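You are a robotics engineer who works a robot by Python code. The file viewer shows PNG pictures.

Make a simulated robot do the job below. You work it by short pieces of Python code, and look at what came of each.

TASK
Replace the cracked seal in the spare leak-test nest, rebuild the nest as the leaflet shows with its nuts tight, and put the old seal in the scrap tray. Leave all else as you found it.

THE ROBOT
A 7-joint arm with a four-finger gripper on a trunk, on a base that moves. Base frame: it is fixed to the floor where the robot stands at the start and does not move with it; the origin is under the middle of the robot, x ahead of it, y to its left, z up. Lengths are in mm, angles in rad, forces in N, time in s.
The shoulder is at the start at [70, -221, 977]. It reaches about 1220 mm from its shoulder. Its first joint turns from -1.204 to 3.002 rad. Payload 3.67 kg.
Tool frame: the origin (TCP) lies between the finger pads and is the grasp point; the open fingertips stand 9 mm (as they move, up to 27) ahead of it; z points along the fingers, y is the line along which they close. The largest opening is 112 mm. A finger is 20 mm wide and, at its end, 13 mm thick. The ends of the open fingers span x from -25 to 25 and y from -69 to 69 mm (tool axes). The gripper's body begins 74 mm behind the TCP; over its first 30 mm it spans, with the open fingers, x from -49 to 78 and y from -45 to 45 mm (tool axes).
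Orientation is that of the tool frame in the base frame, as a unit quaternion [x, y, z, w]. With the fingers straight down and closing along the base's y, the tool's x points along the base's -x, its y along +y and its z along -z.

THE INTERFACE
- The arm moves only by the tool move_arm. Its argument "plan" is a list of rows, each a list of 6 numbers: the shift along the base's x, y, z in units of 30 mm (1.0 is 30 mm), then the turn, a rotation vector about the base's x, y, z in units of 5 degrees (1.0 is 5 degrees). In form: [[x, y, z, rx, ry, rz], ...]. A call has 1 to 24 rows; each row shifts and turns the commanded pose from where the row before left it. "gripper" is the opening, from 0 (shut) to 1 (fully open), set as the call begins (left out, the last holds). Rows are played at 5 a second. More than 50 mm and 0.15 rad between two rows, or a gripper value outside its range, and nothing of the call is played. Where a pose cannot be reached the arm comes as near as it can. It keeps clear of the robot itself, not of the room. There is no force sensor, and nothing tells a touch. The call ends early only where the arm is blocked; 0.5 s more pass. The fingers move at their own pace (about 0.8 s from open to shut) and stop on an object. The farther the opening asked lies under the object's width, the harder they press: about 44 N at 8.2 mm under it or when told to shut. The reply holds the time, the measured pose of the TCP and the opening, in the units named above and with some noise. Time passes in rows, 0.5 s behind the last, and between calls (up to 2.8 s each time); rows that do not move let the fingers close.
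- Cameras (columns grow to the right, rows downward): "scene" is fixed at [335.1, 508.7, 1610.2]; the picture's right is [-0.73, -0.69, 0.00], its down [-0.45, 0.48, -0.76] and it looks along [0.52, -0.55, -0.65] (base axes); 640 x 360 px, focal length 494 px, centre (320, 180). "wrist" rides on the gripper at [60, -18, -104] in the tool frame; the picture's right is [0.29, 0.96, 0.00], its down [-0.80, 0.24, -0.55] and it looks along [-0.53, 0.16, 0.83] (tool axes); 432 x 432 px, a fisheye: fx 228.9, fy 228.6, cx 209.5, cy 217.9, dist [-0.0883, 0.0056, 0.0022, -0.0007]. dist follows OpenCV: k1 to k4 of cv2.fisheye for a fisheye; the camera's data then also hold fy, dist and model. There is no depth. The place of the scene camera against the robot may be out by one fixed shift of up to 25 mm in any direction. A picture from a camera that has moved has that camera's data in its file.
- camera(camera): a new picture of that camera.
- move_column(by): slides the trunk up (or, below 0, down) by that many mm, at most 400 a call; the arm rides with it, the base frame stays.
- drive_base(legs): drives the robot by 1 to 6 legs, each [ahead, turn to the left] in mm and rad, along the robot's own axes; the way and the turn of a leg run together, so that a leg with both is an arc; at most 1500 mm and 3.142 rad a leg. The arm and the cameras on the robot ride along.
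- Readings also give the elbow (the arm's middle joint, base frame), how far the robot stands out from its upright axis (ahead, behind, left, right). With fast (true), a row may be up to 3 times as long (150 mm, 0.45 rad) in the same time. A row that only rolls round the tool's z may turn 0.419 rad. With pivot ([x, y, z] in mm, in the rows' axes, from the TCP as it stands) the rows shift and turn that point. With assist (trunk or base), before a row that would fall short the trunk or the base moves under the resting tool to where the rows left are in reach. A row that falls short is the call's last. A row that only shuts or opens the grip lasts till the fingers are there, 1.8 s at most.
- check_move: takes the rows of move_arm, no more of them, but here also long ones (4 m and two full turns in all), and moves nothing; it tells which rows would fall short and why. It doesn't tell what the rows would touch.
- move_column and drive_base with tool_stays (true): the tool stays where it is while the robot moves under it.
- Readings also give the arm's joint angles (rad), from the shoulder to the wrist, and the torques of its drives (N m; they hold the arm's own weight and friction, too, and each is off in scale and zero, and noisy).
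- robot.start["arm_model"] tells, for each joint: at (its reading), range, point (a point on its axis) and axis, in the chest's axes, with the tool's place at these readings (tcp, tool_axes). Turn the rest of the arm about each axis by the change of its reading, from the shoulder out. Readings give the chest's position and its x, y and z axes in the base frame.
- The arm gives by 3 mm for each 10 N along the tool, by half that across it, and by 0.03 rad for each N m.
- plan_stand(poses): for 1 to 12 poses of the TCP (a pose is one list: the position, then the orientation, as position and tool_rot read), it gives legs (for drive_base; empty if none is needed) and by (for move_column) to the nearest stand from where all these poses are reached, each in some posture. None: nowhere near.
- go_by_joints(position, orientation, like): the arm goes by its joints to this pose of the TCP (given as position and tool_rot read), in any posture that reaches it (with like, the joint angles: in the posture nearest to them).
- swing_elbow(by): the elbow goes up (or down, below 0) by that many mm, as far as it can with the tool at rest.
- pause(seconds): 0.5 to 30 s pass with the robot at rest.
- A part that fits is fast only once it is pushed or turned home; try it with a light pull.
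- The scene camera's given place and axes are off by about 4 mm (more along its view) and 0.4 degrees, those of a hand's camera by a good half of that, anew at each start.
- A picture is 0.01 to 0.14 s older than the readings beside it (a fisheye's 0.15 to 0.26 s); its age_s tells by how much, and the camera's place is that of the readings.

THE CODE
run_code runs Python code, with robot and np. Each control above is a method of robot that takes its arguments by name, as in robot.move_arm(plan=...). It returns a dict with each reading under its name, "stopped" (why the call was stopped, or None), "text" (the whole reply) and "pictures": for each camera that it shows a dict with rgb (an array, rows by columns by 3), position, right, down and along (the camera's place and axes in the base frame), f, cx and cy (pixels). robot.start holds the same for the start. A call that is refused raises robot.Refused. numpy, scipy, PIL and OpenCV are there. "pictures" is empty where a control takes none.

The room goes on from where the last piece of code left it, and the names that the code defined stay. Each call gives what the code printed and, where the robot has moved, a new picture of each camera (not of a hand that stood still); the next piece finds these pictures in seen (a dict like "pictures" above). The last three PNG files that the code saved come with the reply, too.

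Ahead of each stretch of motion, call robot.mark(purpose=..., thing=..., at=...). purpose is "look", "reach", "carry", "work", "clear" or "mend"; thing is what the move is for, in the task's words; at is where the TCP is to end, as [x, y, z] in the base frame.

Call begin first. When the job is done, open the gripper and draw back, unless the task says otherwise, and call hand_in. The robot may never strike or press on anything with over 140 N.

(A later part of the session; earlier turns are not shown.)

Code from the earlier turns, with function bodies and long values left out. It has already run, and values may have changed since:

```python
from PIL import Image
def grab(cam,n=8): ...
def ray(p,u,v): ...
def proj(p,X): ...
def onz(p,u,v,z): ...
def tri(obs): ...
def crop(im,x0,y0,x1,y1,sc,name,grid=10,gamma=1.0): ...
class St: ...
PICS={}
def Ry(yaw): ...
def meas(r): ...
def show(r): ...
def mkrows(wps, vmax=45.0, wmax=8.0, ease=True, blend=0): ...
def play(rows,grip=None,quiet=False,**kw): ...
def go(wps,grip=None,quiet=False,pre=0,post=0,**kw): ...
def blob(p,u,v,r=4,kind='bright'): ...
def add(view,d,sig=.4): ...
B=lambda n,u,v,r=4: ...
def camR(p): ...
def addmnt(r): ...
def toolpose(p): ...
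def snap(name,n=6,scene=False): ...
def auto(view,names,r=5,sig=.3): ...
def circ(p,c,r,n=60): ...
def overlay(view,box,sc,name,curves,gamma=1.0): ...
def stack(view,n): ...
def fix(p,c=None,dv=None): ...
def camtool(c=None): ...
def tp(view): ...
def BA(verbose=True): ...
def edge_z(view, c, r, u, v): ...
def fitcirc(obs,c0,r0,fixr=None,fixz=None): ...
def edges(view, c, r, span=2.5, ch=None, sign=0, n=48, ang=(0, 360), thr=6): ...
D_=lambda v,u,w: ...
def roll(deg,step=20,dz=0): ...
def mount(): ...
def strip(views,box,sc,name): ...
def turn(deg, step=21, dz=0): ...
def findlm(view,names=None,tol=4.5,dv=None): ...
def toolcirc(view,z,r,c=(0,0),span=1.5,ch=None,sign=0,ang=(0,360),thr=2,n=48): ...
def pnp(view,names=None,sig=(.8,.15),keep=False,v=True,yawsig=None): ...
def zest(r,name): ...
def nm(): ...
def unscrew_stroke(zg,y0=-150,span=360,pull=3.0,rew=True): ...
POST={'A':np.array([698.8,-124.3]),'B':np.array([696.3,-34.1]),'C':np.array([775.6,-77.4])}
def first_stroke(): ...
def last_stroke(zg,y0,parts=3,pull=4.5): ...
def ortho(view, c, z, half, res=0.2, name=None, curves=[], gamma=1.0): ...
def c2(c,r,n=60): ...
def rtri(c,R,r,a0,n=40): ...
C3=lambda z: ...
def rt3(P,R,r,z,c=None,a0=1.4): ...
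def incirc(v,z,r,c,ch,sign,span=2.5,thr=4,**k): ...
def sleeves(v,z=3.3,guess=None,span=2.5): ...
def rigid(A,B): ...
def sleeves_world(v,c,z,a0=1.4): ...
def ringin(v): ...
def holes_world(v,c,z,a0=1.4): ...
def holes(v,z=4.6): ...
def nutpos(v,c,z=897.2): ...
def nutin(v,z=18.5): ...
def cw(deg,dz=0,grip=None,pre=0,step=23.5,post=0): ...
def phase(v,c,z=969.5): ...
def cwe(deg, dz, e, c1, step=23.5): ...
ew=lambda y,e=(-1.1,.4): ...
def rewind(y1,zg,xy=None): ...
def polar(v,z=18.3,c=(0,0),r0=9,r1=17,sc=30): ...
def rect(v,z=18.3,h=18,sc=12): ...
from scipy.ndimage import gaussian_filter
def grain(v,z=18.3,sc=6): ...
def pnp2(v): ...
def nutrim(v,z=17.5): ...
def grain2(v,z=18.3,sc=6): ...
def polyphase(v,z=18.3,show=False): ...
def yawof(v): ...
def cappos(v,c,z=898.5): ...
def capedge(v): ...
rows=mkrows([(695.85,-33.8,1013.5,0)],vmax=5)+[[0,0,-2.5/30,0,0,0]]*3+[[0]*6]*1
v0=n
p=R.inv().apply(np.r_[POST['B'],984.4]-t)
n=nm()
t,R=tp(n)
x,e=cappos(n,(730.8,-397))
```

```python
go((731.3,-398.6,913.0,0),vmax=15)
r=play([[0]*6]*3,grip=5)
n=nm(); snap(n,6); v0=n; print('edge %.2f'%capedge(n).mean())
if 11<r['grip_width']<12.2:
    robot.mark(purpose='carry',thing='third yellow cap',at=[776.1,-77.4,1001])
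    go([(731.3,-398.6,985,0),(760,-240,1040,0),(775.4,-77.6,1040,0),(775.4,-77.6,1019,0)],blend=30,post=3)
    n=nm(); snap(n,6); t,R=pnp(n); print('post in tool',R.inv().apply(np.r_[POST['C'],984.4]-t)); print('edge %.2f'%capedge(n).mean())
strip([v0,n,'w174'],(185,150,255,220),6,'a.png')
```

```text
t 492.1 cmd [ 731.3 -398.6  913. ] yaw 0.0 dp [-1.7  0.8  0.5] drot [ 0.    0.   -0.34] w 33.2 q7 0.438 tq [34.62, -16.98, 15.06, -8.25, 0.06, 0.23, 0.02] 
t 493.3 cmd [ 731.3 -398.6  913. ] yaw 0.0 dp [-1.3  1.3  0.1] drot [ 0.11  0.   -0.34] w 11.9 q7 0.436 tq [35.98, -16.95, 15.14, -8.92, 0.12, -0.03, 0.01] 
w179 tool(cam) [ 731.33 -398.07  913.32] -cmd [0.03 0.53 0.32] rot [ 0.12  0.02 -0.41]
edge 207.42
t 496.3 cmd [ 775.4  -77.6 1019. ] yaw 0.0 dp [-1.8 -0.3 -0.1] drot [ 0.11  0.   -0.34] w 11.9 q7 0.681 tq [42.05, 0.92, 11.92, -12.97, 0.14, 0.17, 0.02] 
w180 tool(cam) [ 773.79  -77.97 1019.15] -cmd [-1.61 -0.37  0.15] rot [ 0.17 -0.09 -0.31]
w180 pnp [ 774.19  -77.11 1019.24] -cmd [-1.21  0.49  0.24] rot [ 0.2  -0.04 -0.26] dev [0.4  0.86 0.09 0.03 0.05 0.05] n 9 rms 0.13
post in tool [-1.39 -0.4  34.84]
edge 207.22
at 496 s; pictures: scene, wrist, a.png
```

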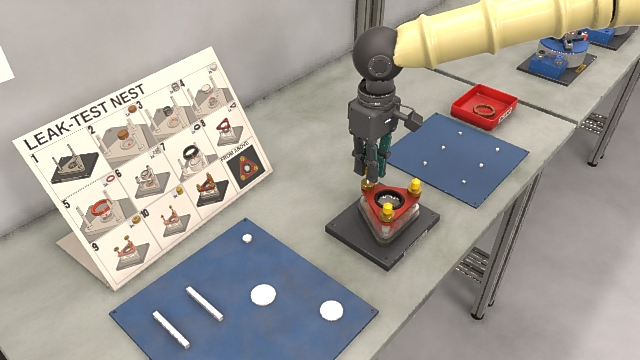

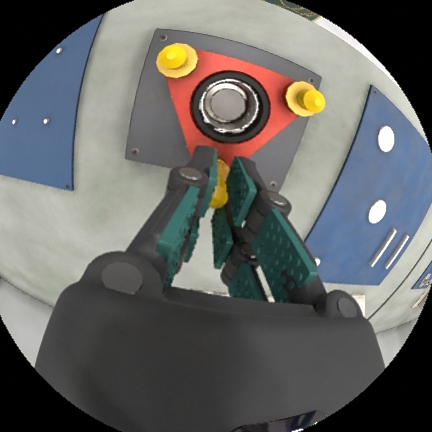

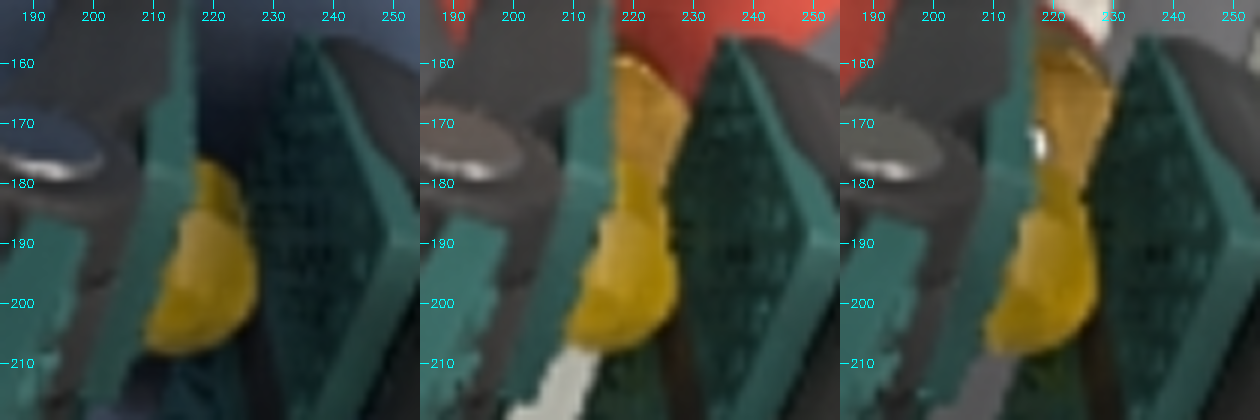

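```python
rows=mkrows([(777.0,-77.95,1013.5,0)],vmax=5)+[[0,0,-2.5/30,0,0,0]]*3+[[0]*6]*1
play(rows)
n=nm(); snap(n,4); v0=n; t,R=pnp(n); p=R.inv().apply(np.r_[POST['C'],984.4]-t); print('post in tool',p)
if t[2]<1007.3 and np.hypot(p[0]-.35,p[1])<1.2:
    robot.mark(purpose='work',thing='third yellow cap',at=[776.1,-77.4,1001])
    go((776.7,-77.95,995.5,0),vmax=4,post=2)
    n=nm(); snap(n,6); t,R=pnp(n); print('edge %.2f'%capedge(n).mean(),'cap height eq',t[2]+(capedge(n).mean()-208.08)/.87)
strip([v0,n,'w15'],(185,150,255,220),6,'a.png')
```

```text
t 497.9 cmd [ 777.    -77.95 1006.  ] yaw 0.0 dp [ 0.   -1.25  0.6 ] drot [-0.    0.11 -0.34] w 11.9 q7 0.681 tq [42.33, 1.1, 12.13, -12.24, -0.16, 0.61, 0.0] 
w181 tool(cam) [ 777.05  -77.05 1006.44] -cmd [0.05 0.9  0.44] rot [ 0.01  0.15 -0.3 ]
w181 pnp [ 777.23  -77.25 1007.02] -cmd [0.23 0.7  1.02] rot [ 0.12  0.18 -0.29] dev [ 0.18 -0.2   0.58  0.11  0.03  0.01] n 8 rms 0.10
post in tool [ 1.55 -0.21 22.63]
at 498 s; pictures: scene, wrist, a.png
```

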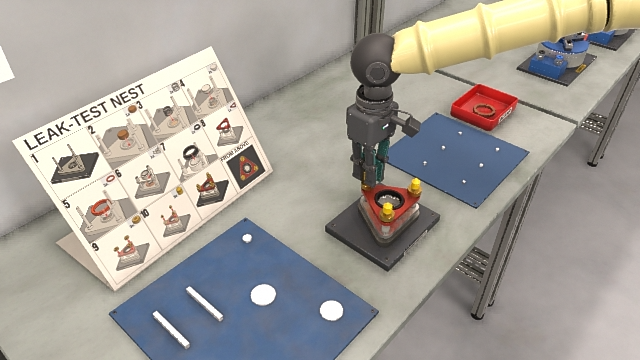

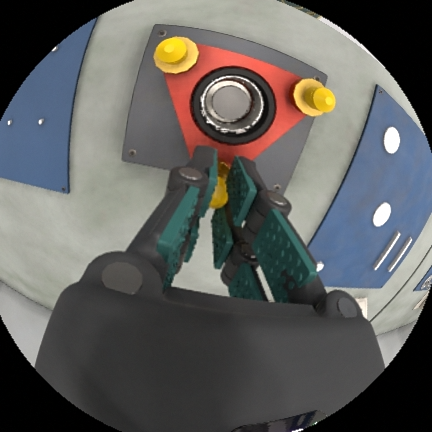

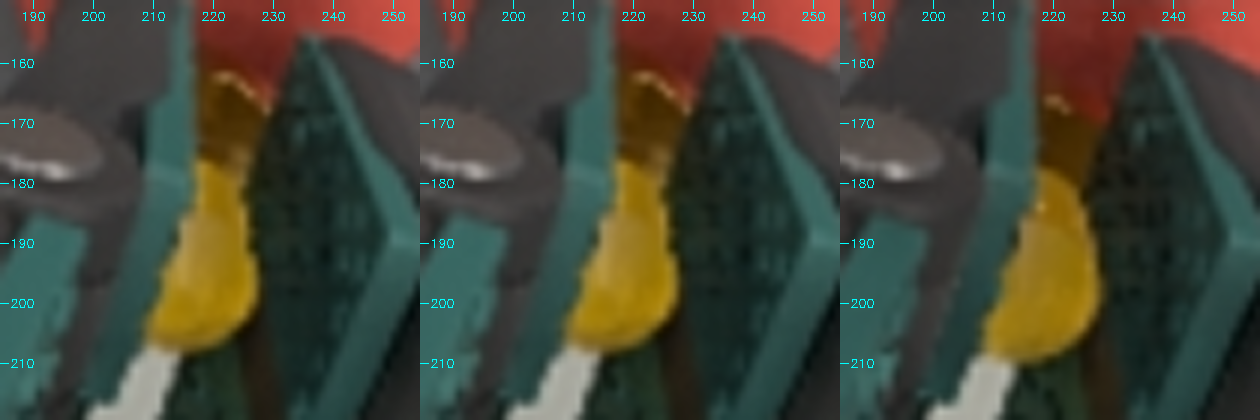

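```python
robot.mark(purpose='work',thing='third yellow cap',at=[776.1,-77.4,1001])
go([(775.8,-78.0,1004.5,0),(775.6,-78.0,995.5,0)],vmax=4,post=2)
n=nm(); snap(n,6); t,R=pnp(n); print('edge %.2f'%capedge(n).mean(),'cap height eq',t[2]+(capedge(n).mean()-208.08)/.87); print(R.inv().apply(np.r_[POST['C'],984.4]-t))
strip([v0,n,'w15'],(185,150,255,220),6,'a.png')
```

```text
t 499.2 cmd [775.6 -78.  995.5] yaw 0.0 dp [-0.7 -0.5  6.7] drot [ 0.   -0.34 -0.46] w 11.9 q7 0.686 tq [32.55, -1.14, 9.13, -5.52, 0.96, -0.09, -0.01] 
w182 tool(cam) [ 776.74  -77.39 1002.64] -cmd [1.14 0.61 7.14] rot [ 0.14 -0.28 -0.37]
w182 pnp [ 776.07  -77.18 1002.49] -cmd [0.47 0.82 6.99] rot [ 0.15 -0.29 -0.34] dev [-0.67  0.21 -0.15  0.01 -0.01  0.03] n 8 rms 0.13
edge 207.02 cap height eq 1001.2703031718331
[ 0.56 -0.27 18.08]
at 499 s; pictures: scene, wrist, a.png
```

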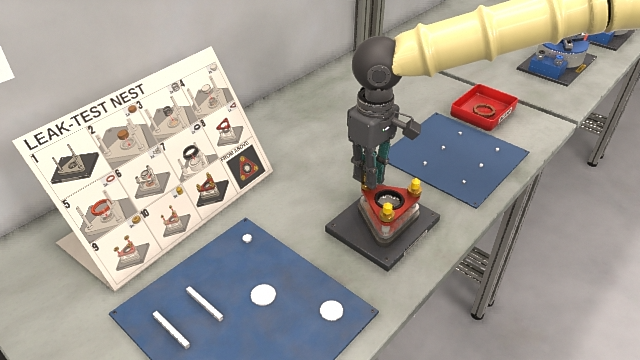

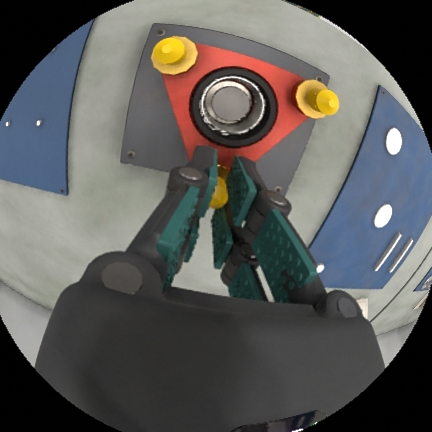

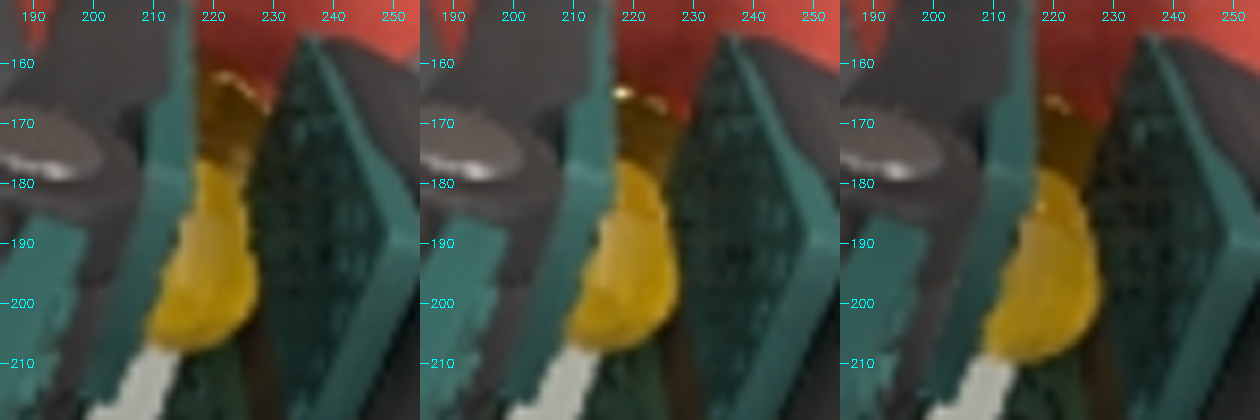

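```python
go((775.6,-78.0,1004.6,0),vmax=5,post=2)
n=nm(); snap(n,6); t,R=pnp(n); print('edge %.2f'%capedge(n).mean(),'cap height eq',t[2]+(capedge(n).mean()-208.08)/.87)
for v in ['w0','w1','w2','w3','w4']:
    if v in PICS: print(v,PICS[v].get('cmd'),PICS[v].get('yaw'))
print([k for k in PICS if k.startswith('S')][:5], robot.start['position'])
```

```text
t 500.3 cmd [ 775.6  -78.  1004.6] yaw 0.0 dp [-0.6 -0.5 -2.4] drot [-0.11 -0.   -0.34] w 11.9 q7 0.682 tq [43.41, 0.83, 13.54, -12.08, 0.73, -0.31, 0.06] 
w183 tool(cam) [ 776.04  -78.34 1003.29] -cmd [ 0.44 -0.34 -1.31] rot [ 0.06 -0.07 -0.28]
w183 pnp [ 776.22  -77.51 1002.76] -cmd [ 0.62  0.49 -1.84] rot [ 0.17 -0.01 -0.29] dev [ 0.18  0.83 -0.53  0.11  0.06 -0.01] n 8 rms 0.14
edge 207.03 cap height eq 1001.5546688049192
w0 [ 545.5 -691.7 1072.6] 0
w1 [ 630. -400. 1065.] 0.0
w2 [ 675. -150. 1045.] 0.0
w3 [ 706. -124. 1024.] 0.0
w4 [ 700.  -124.8 1002. ] 0.0
['Sw2', 'S0', 'Sw3', 'Sw4', 'Sw6'] [545.5, -691.7, 1072.6]
at 500 s; pictures: scene, wrist
```

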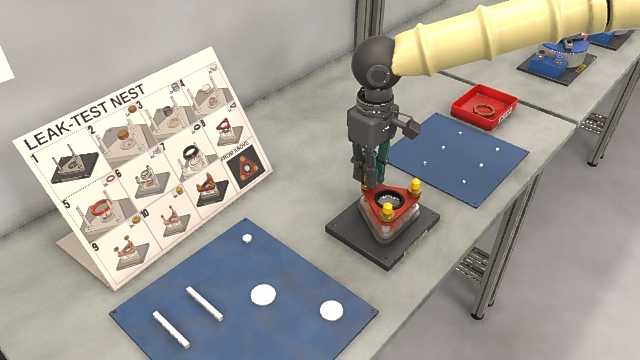

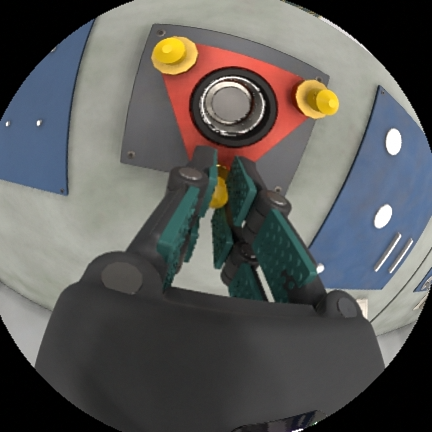

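```python
robot.mark(purpose='clear',thing='leak-test nest',at=[640,-260,1130])
go([(775.6,-78,1075,0),(640,-260,1130,0)],grip=60,pre=2,blend=35,post=2)
n=nm(); snap(n,8,scene=True)
S1=PICS['S'+n]; S0=PICS['S0']
strip(['S0','S'+n],(320,160,450,275),5,'a.png')
a=S0['rgb'].astype(float); b=S1['rgb'].astype(float); b2=b*np.median(a.reshape(-1,3)/np.maximum(b.reshape(-1,3),1),0)
d=(np.abs(gaussian_filter(a-b2,(.6,.6,0))).max(2)*4).clip(0,255).astype(np.uint8)
Image.fromarray(np.concatenate([np.concatenate([S0['rgb'],S1['rgb']],1),np.concatenate([np.repeat(d[...,None],3,2),np.zeros_like(S0['rgb'])],1)],0)).save('b.png')
crop(S1,10,40,290,300,4,'c.png',grid=0)
```

```text
t 503.3 cmd [ 640. -260. 1130.] yaw 0.0 dp [-3.6  2.2 -1.1] drot [ 0.   -0.11 -0.34] w 59.4 q7 0.604 tq [27.76, -12.47, 13.75, -12.08, 0.19, -0.01, -0.1] 
w184 tool(cam) [ 638.66 -258.01 1129.7 ] -cmd [-1.34  1.99 -0.3 ] rot [ 0.15 -0.15 -0.22]
at 503 s; pictures: scene, wrist, a.png, b.png, c.png
```

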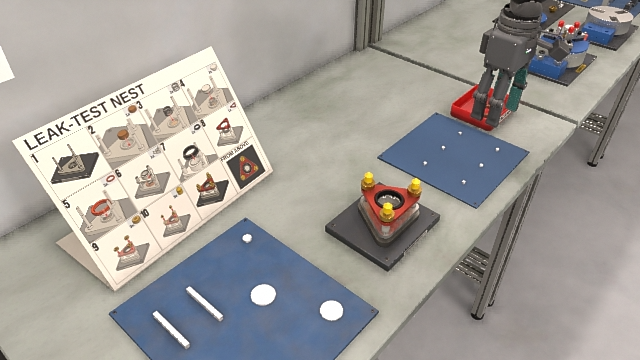

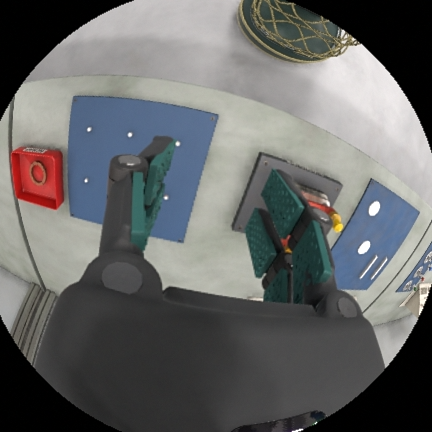

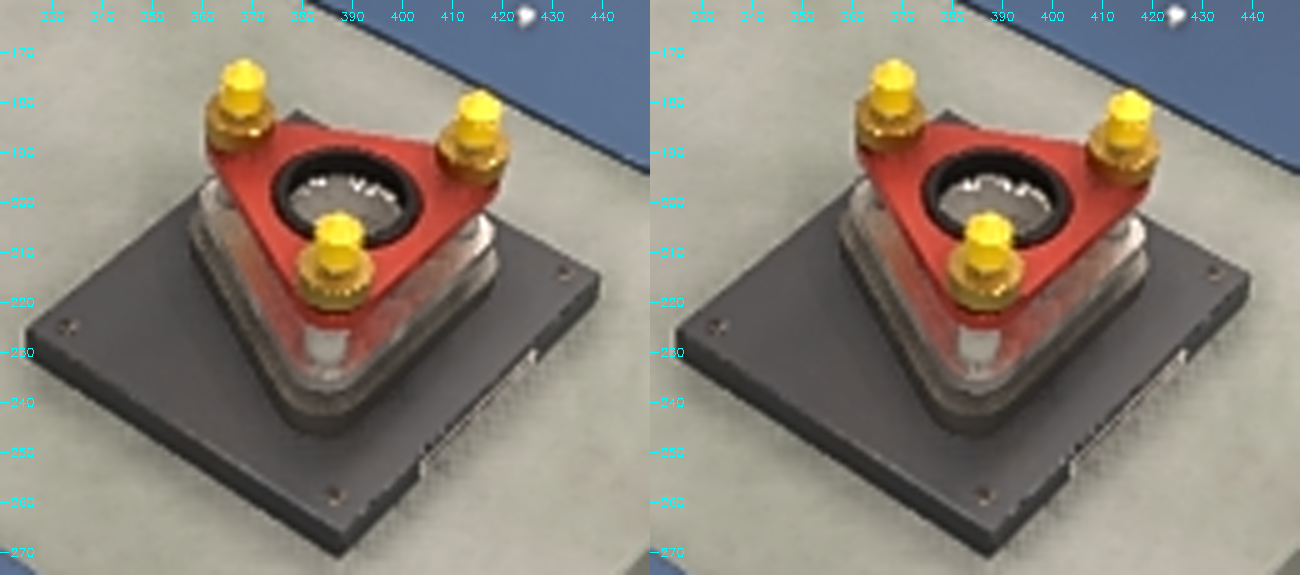

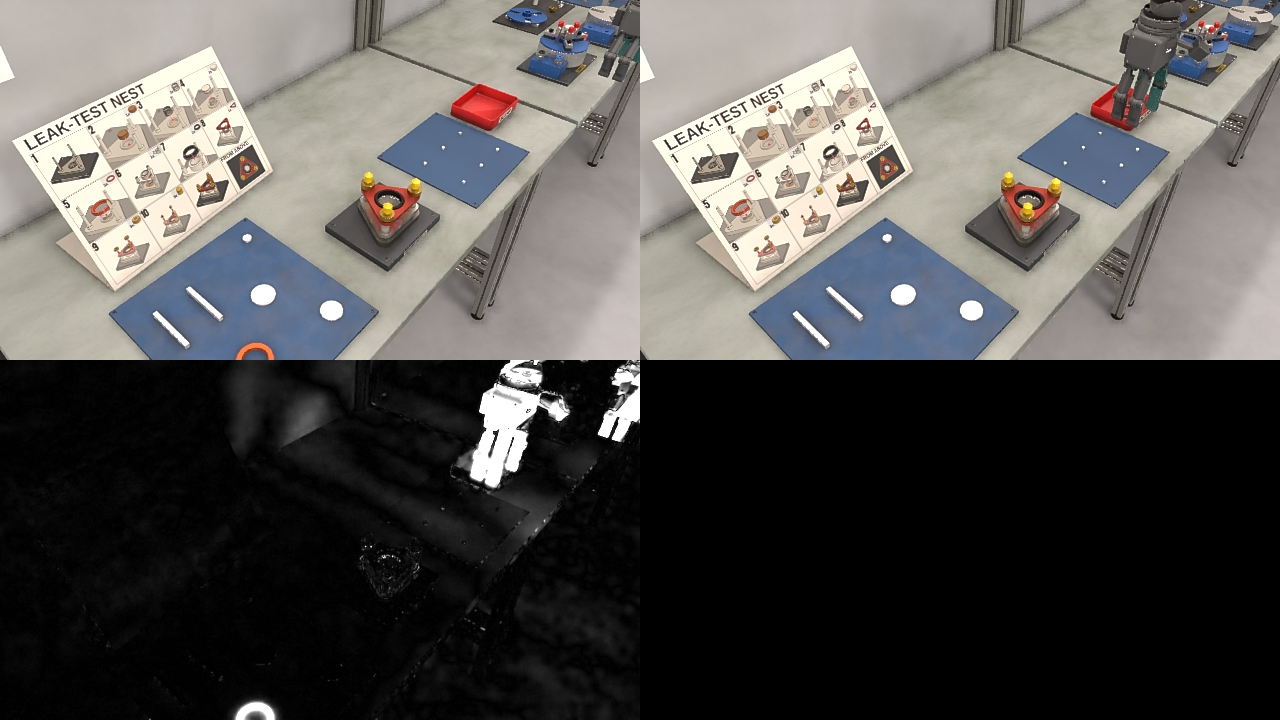

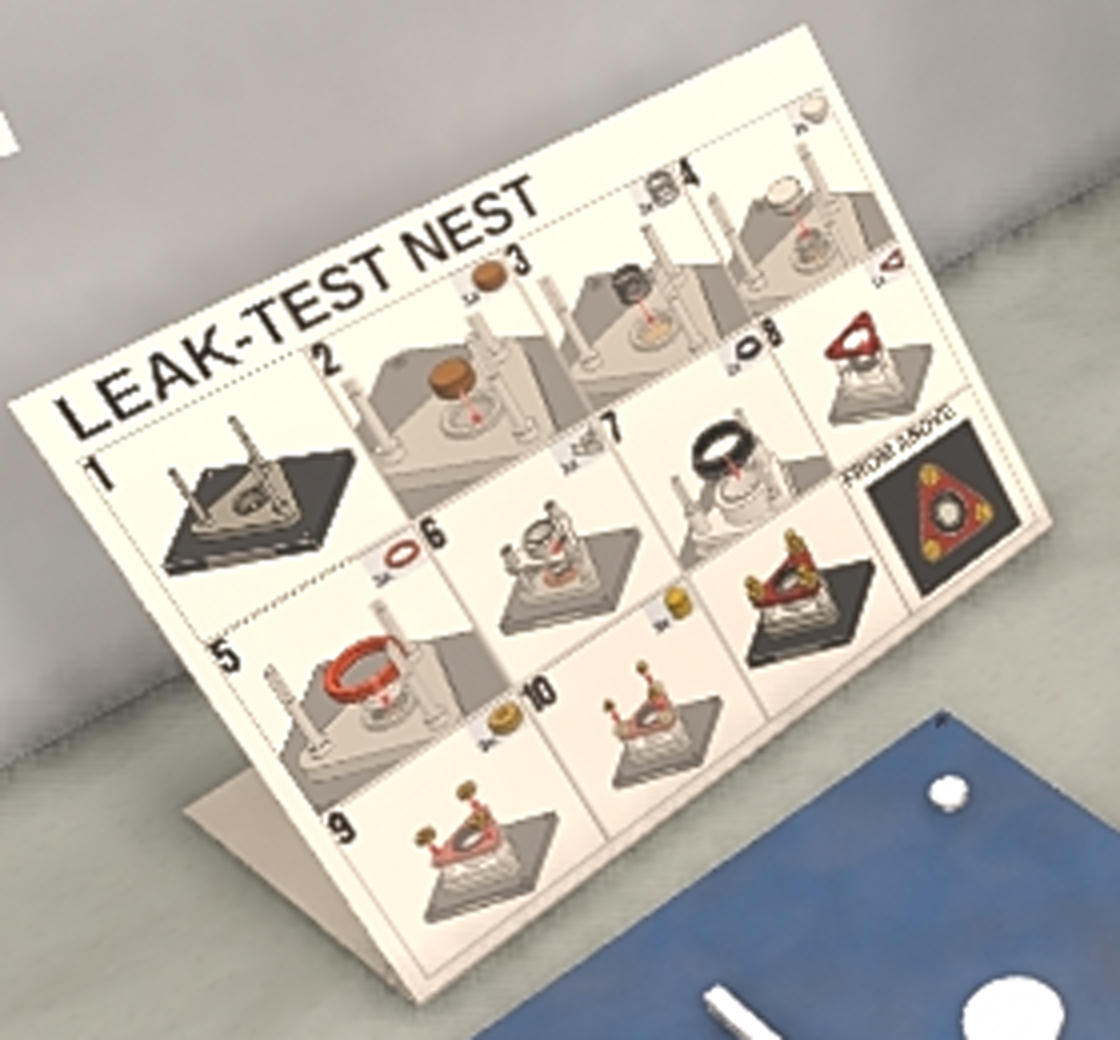

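Request:
hand_in()

```text
Handed in.
```

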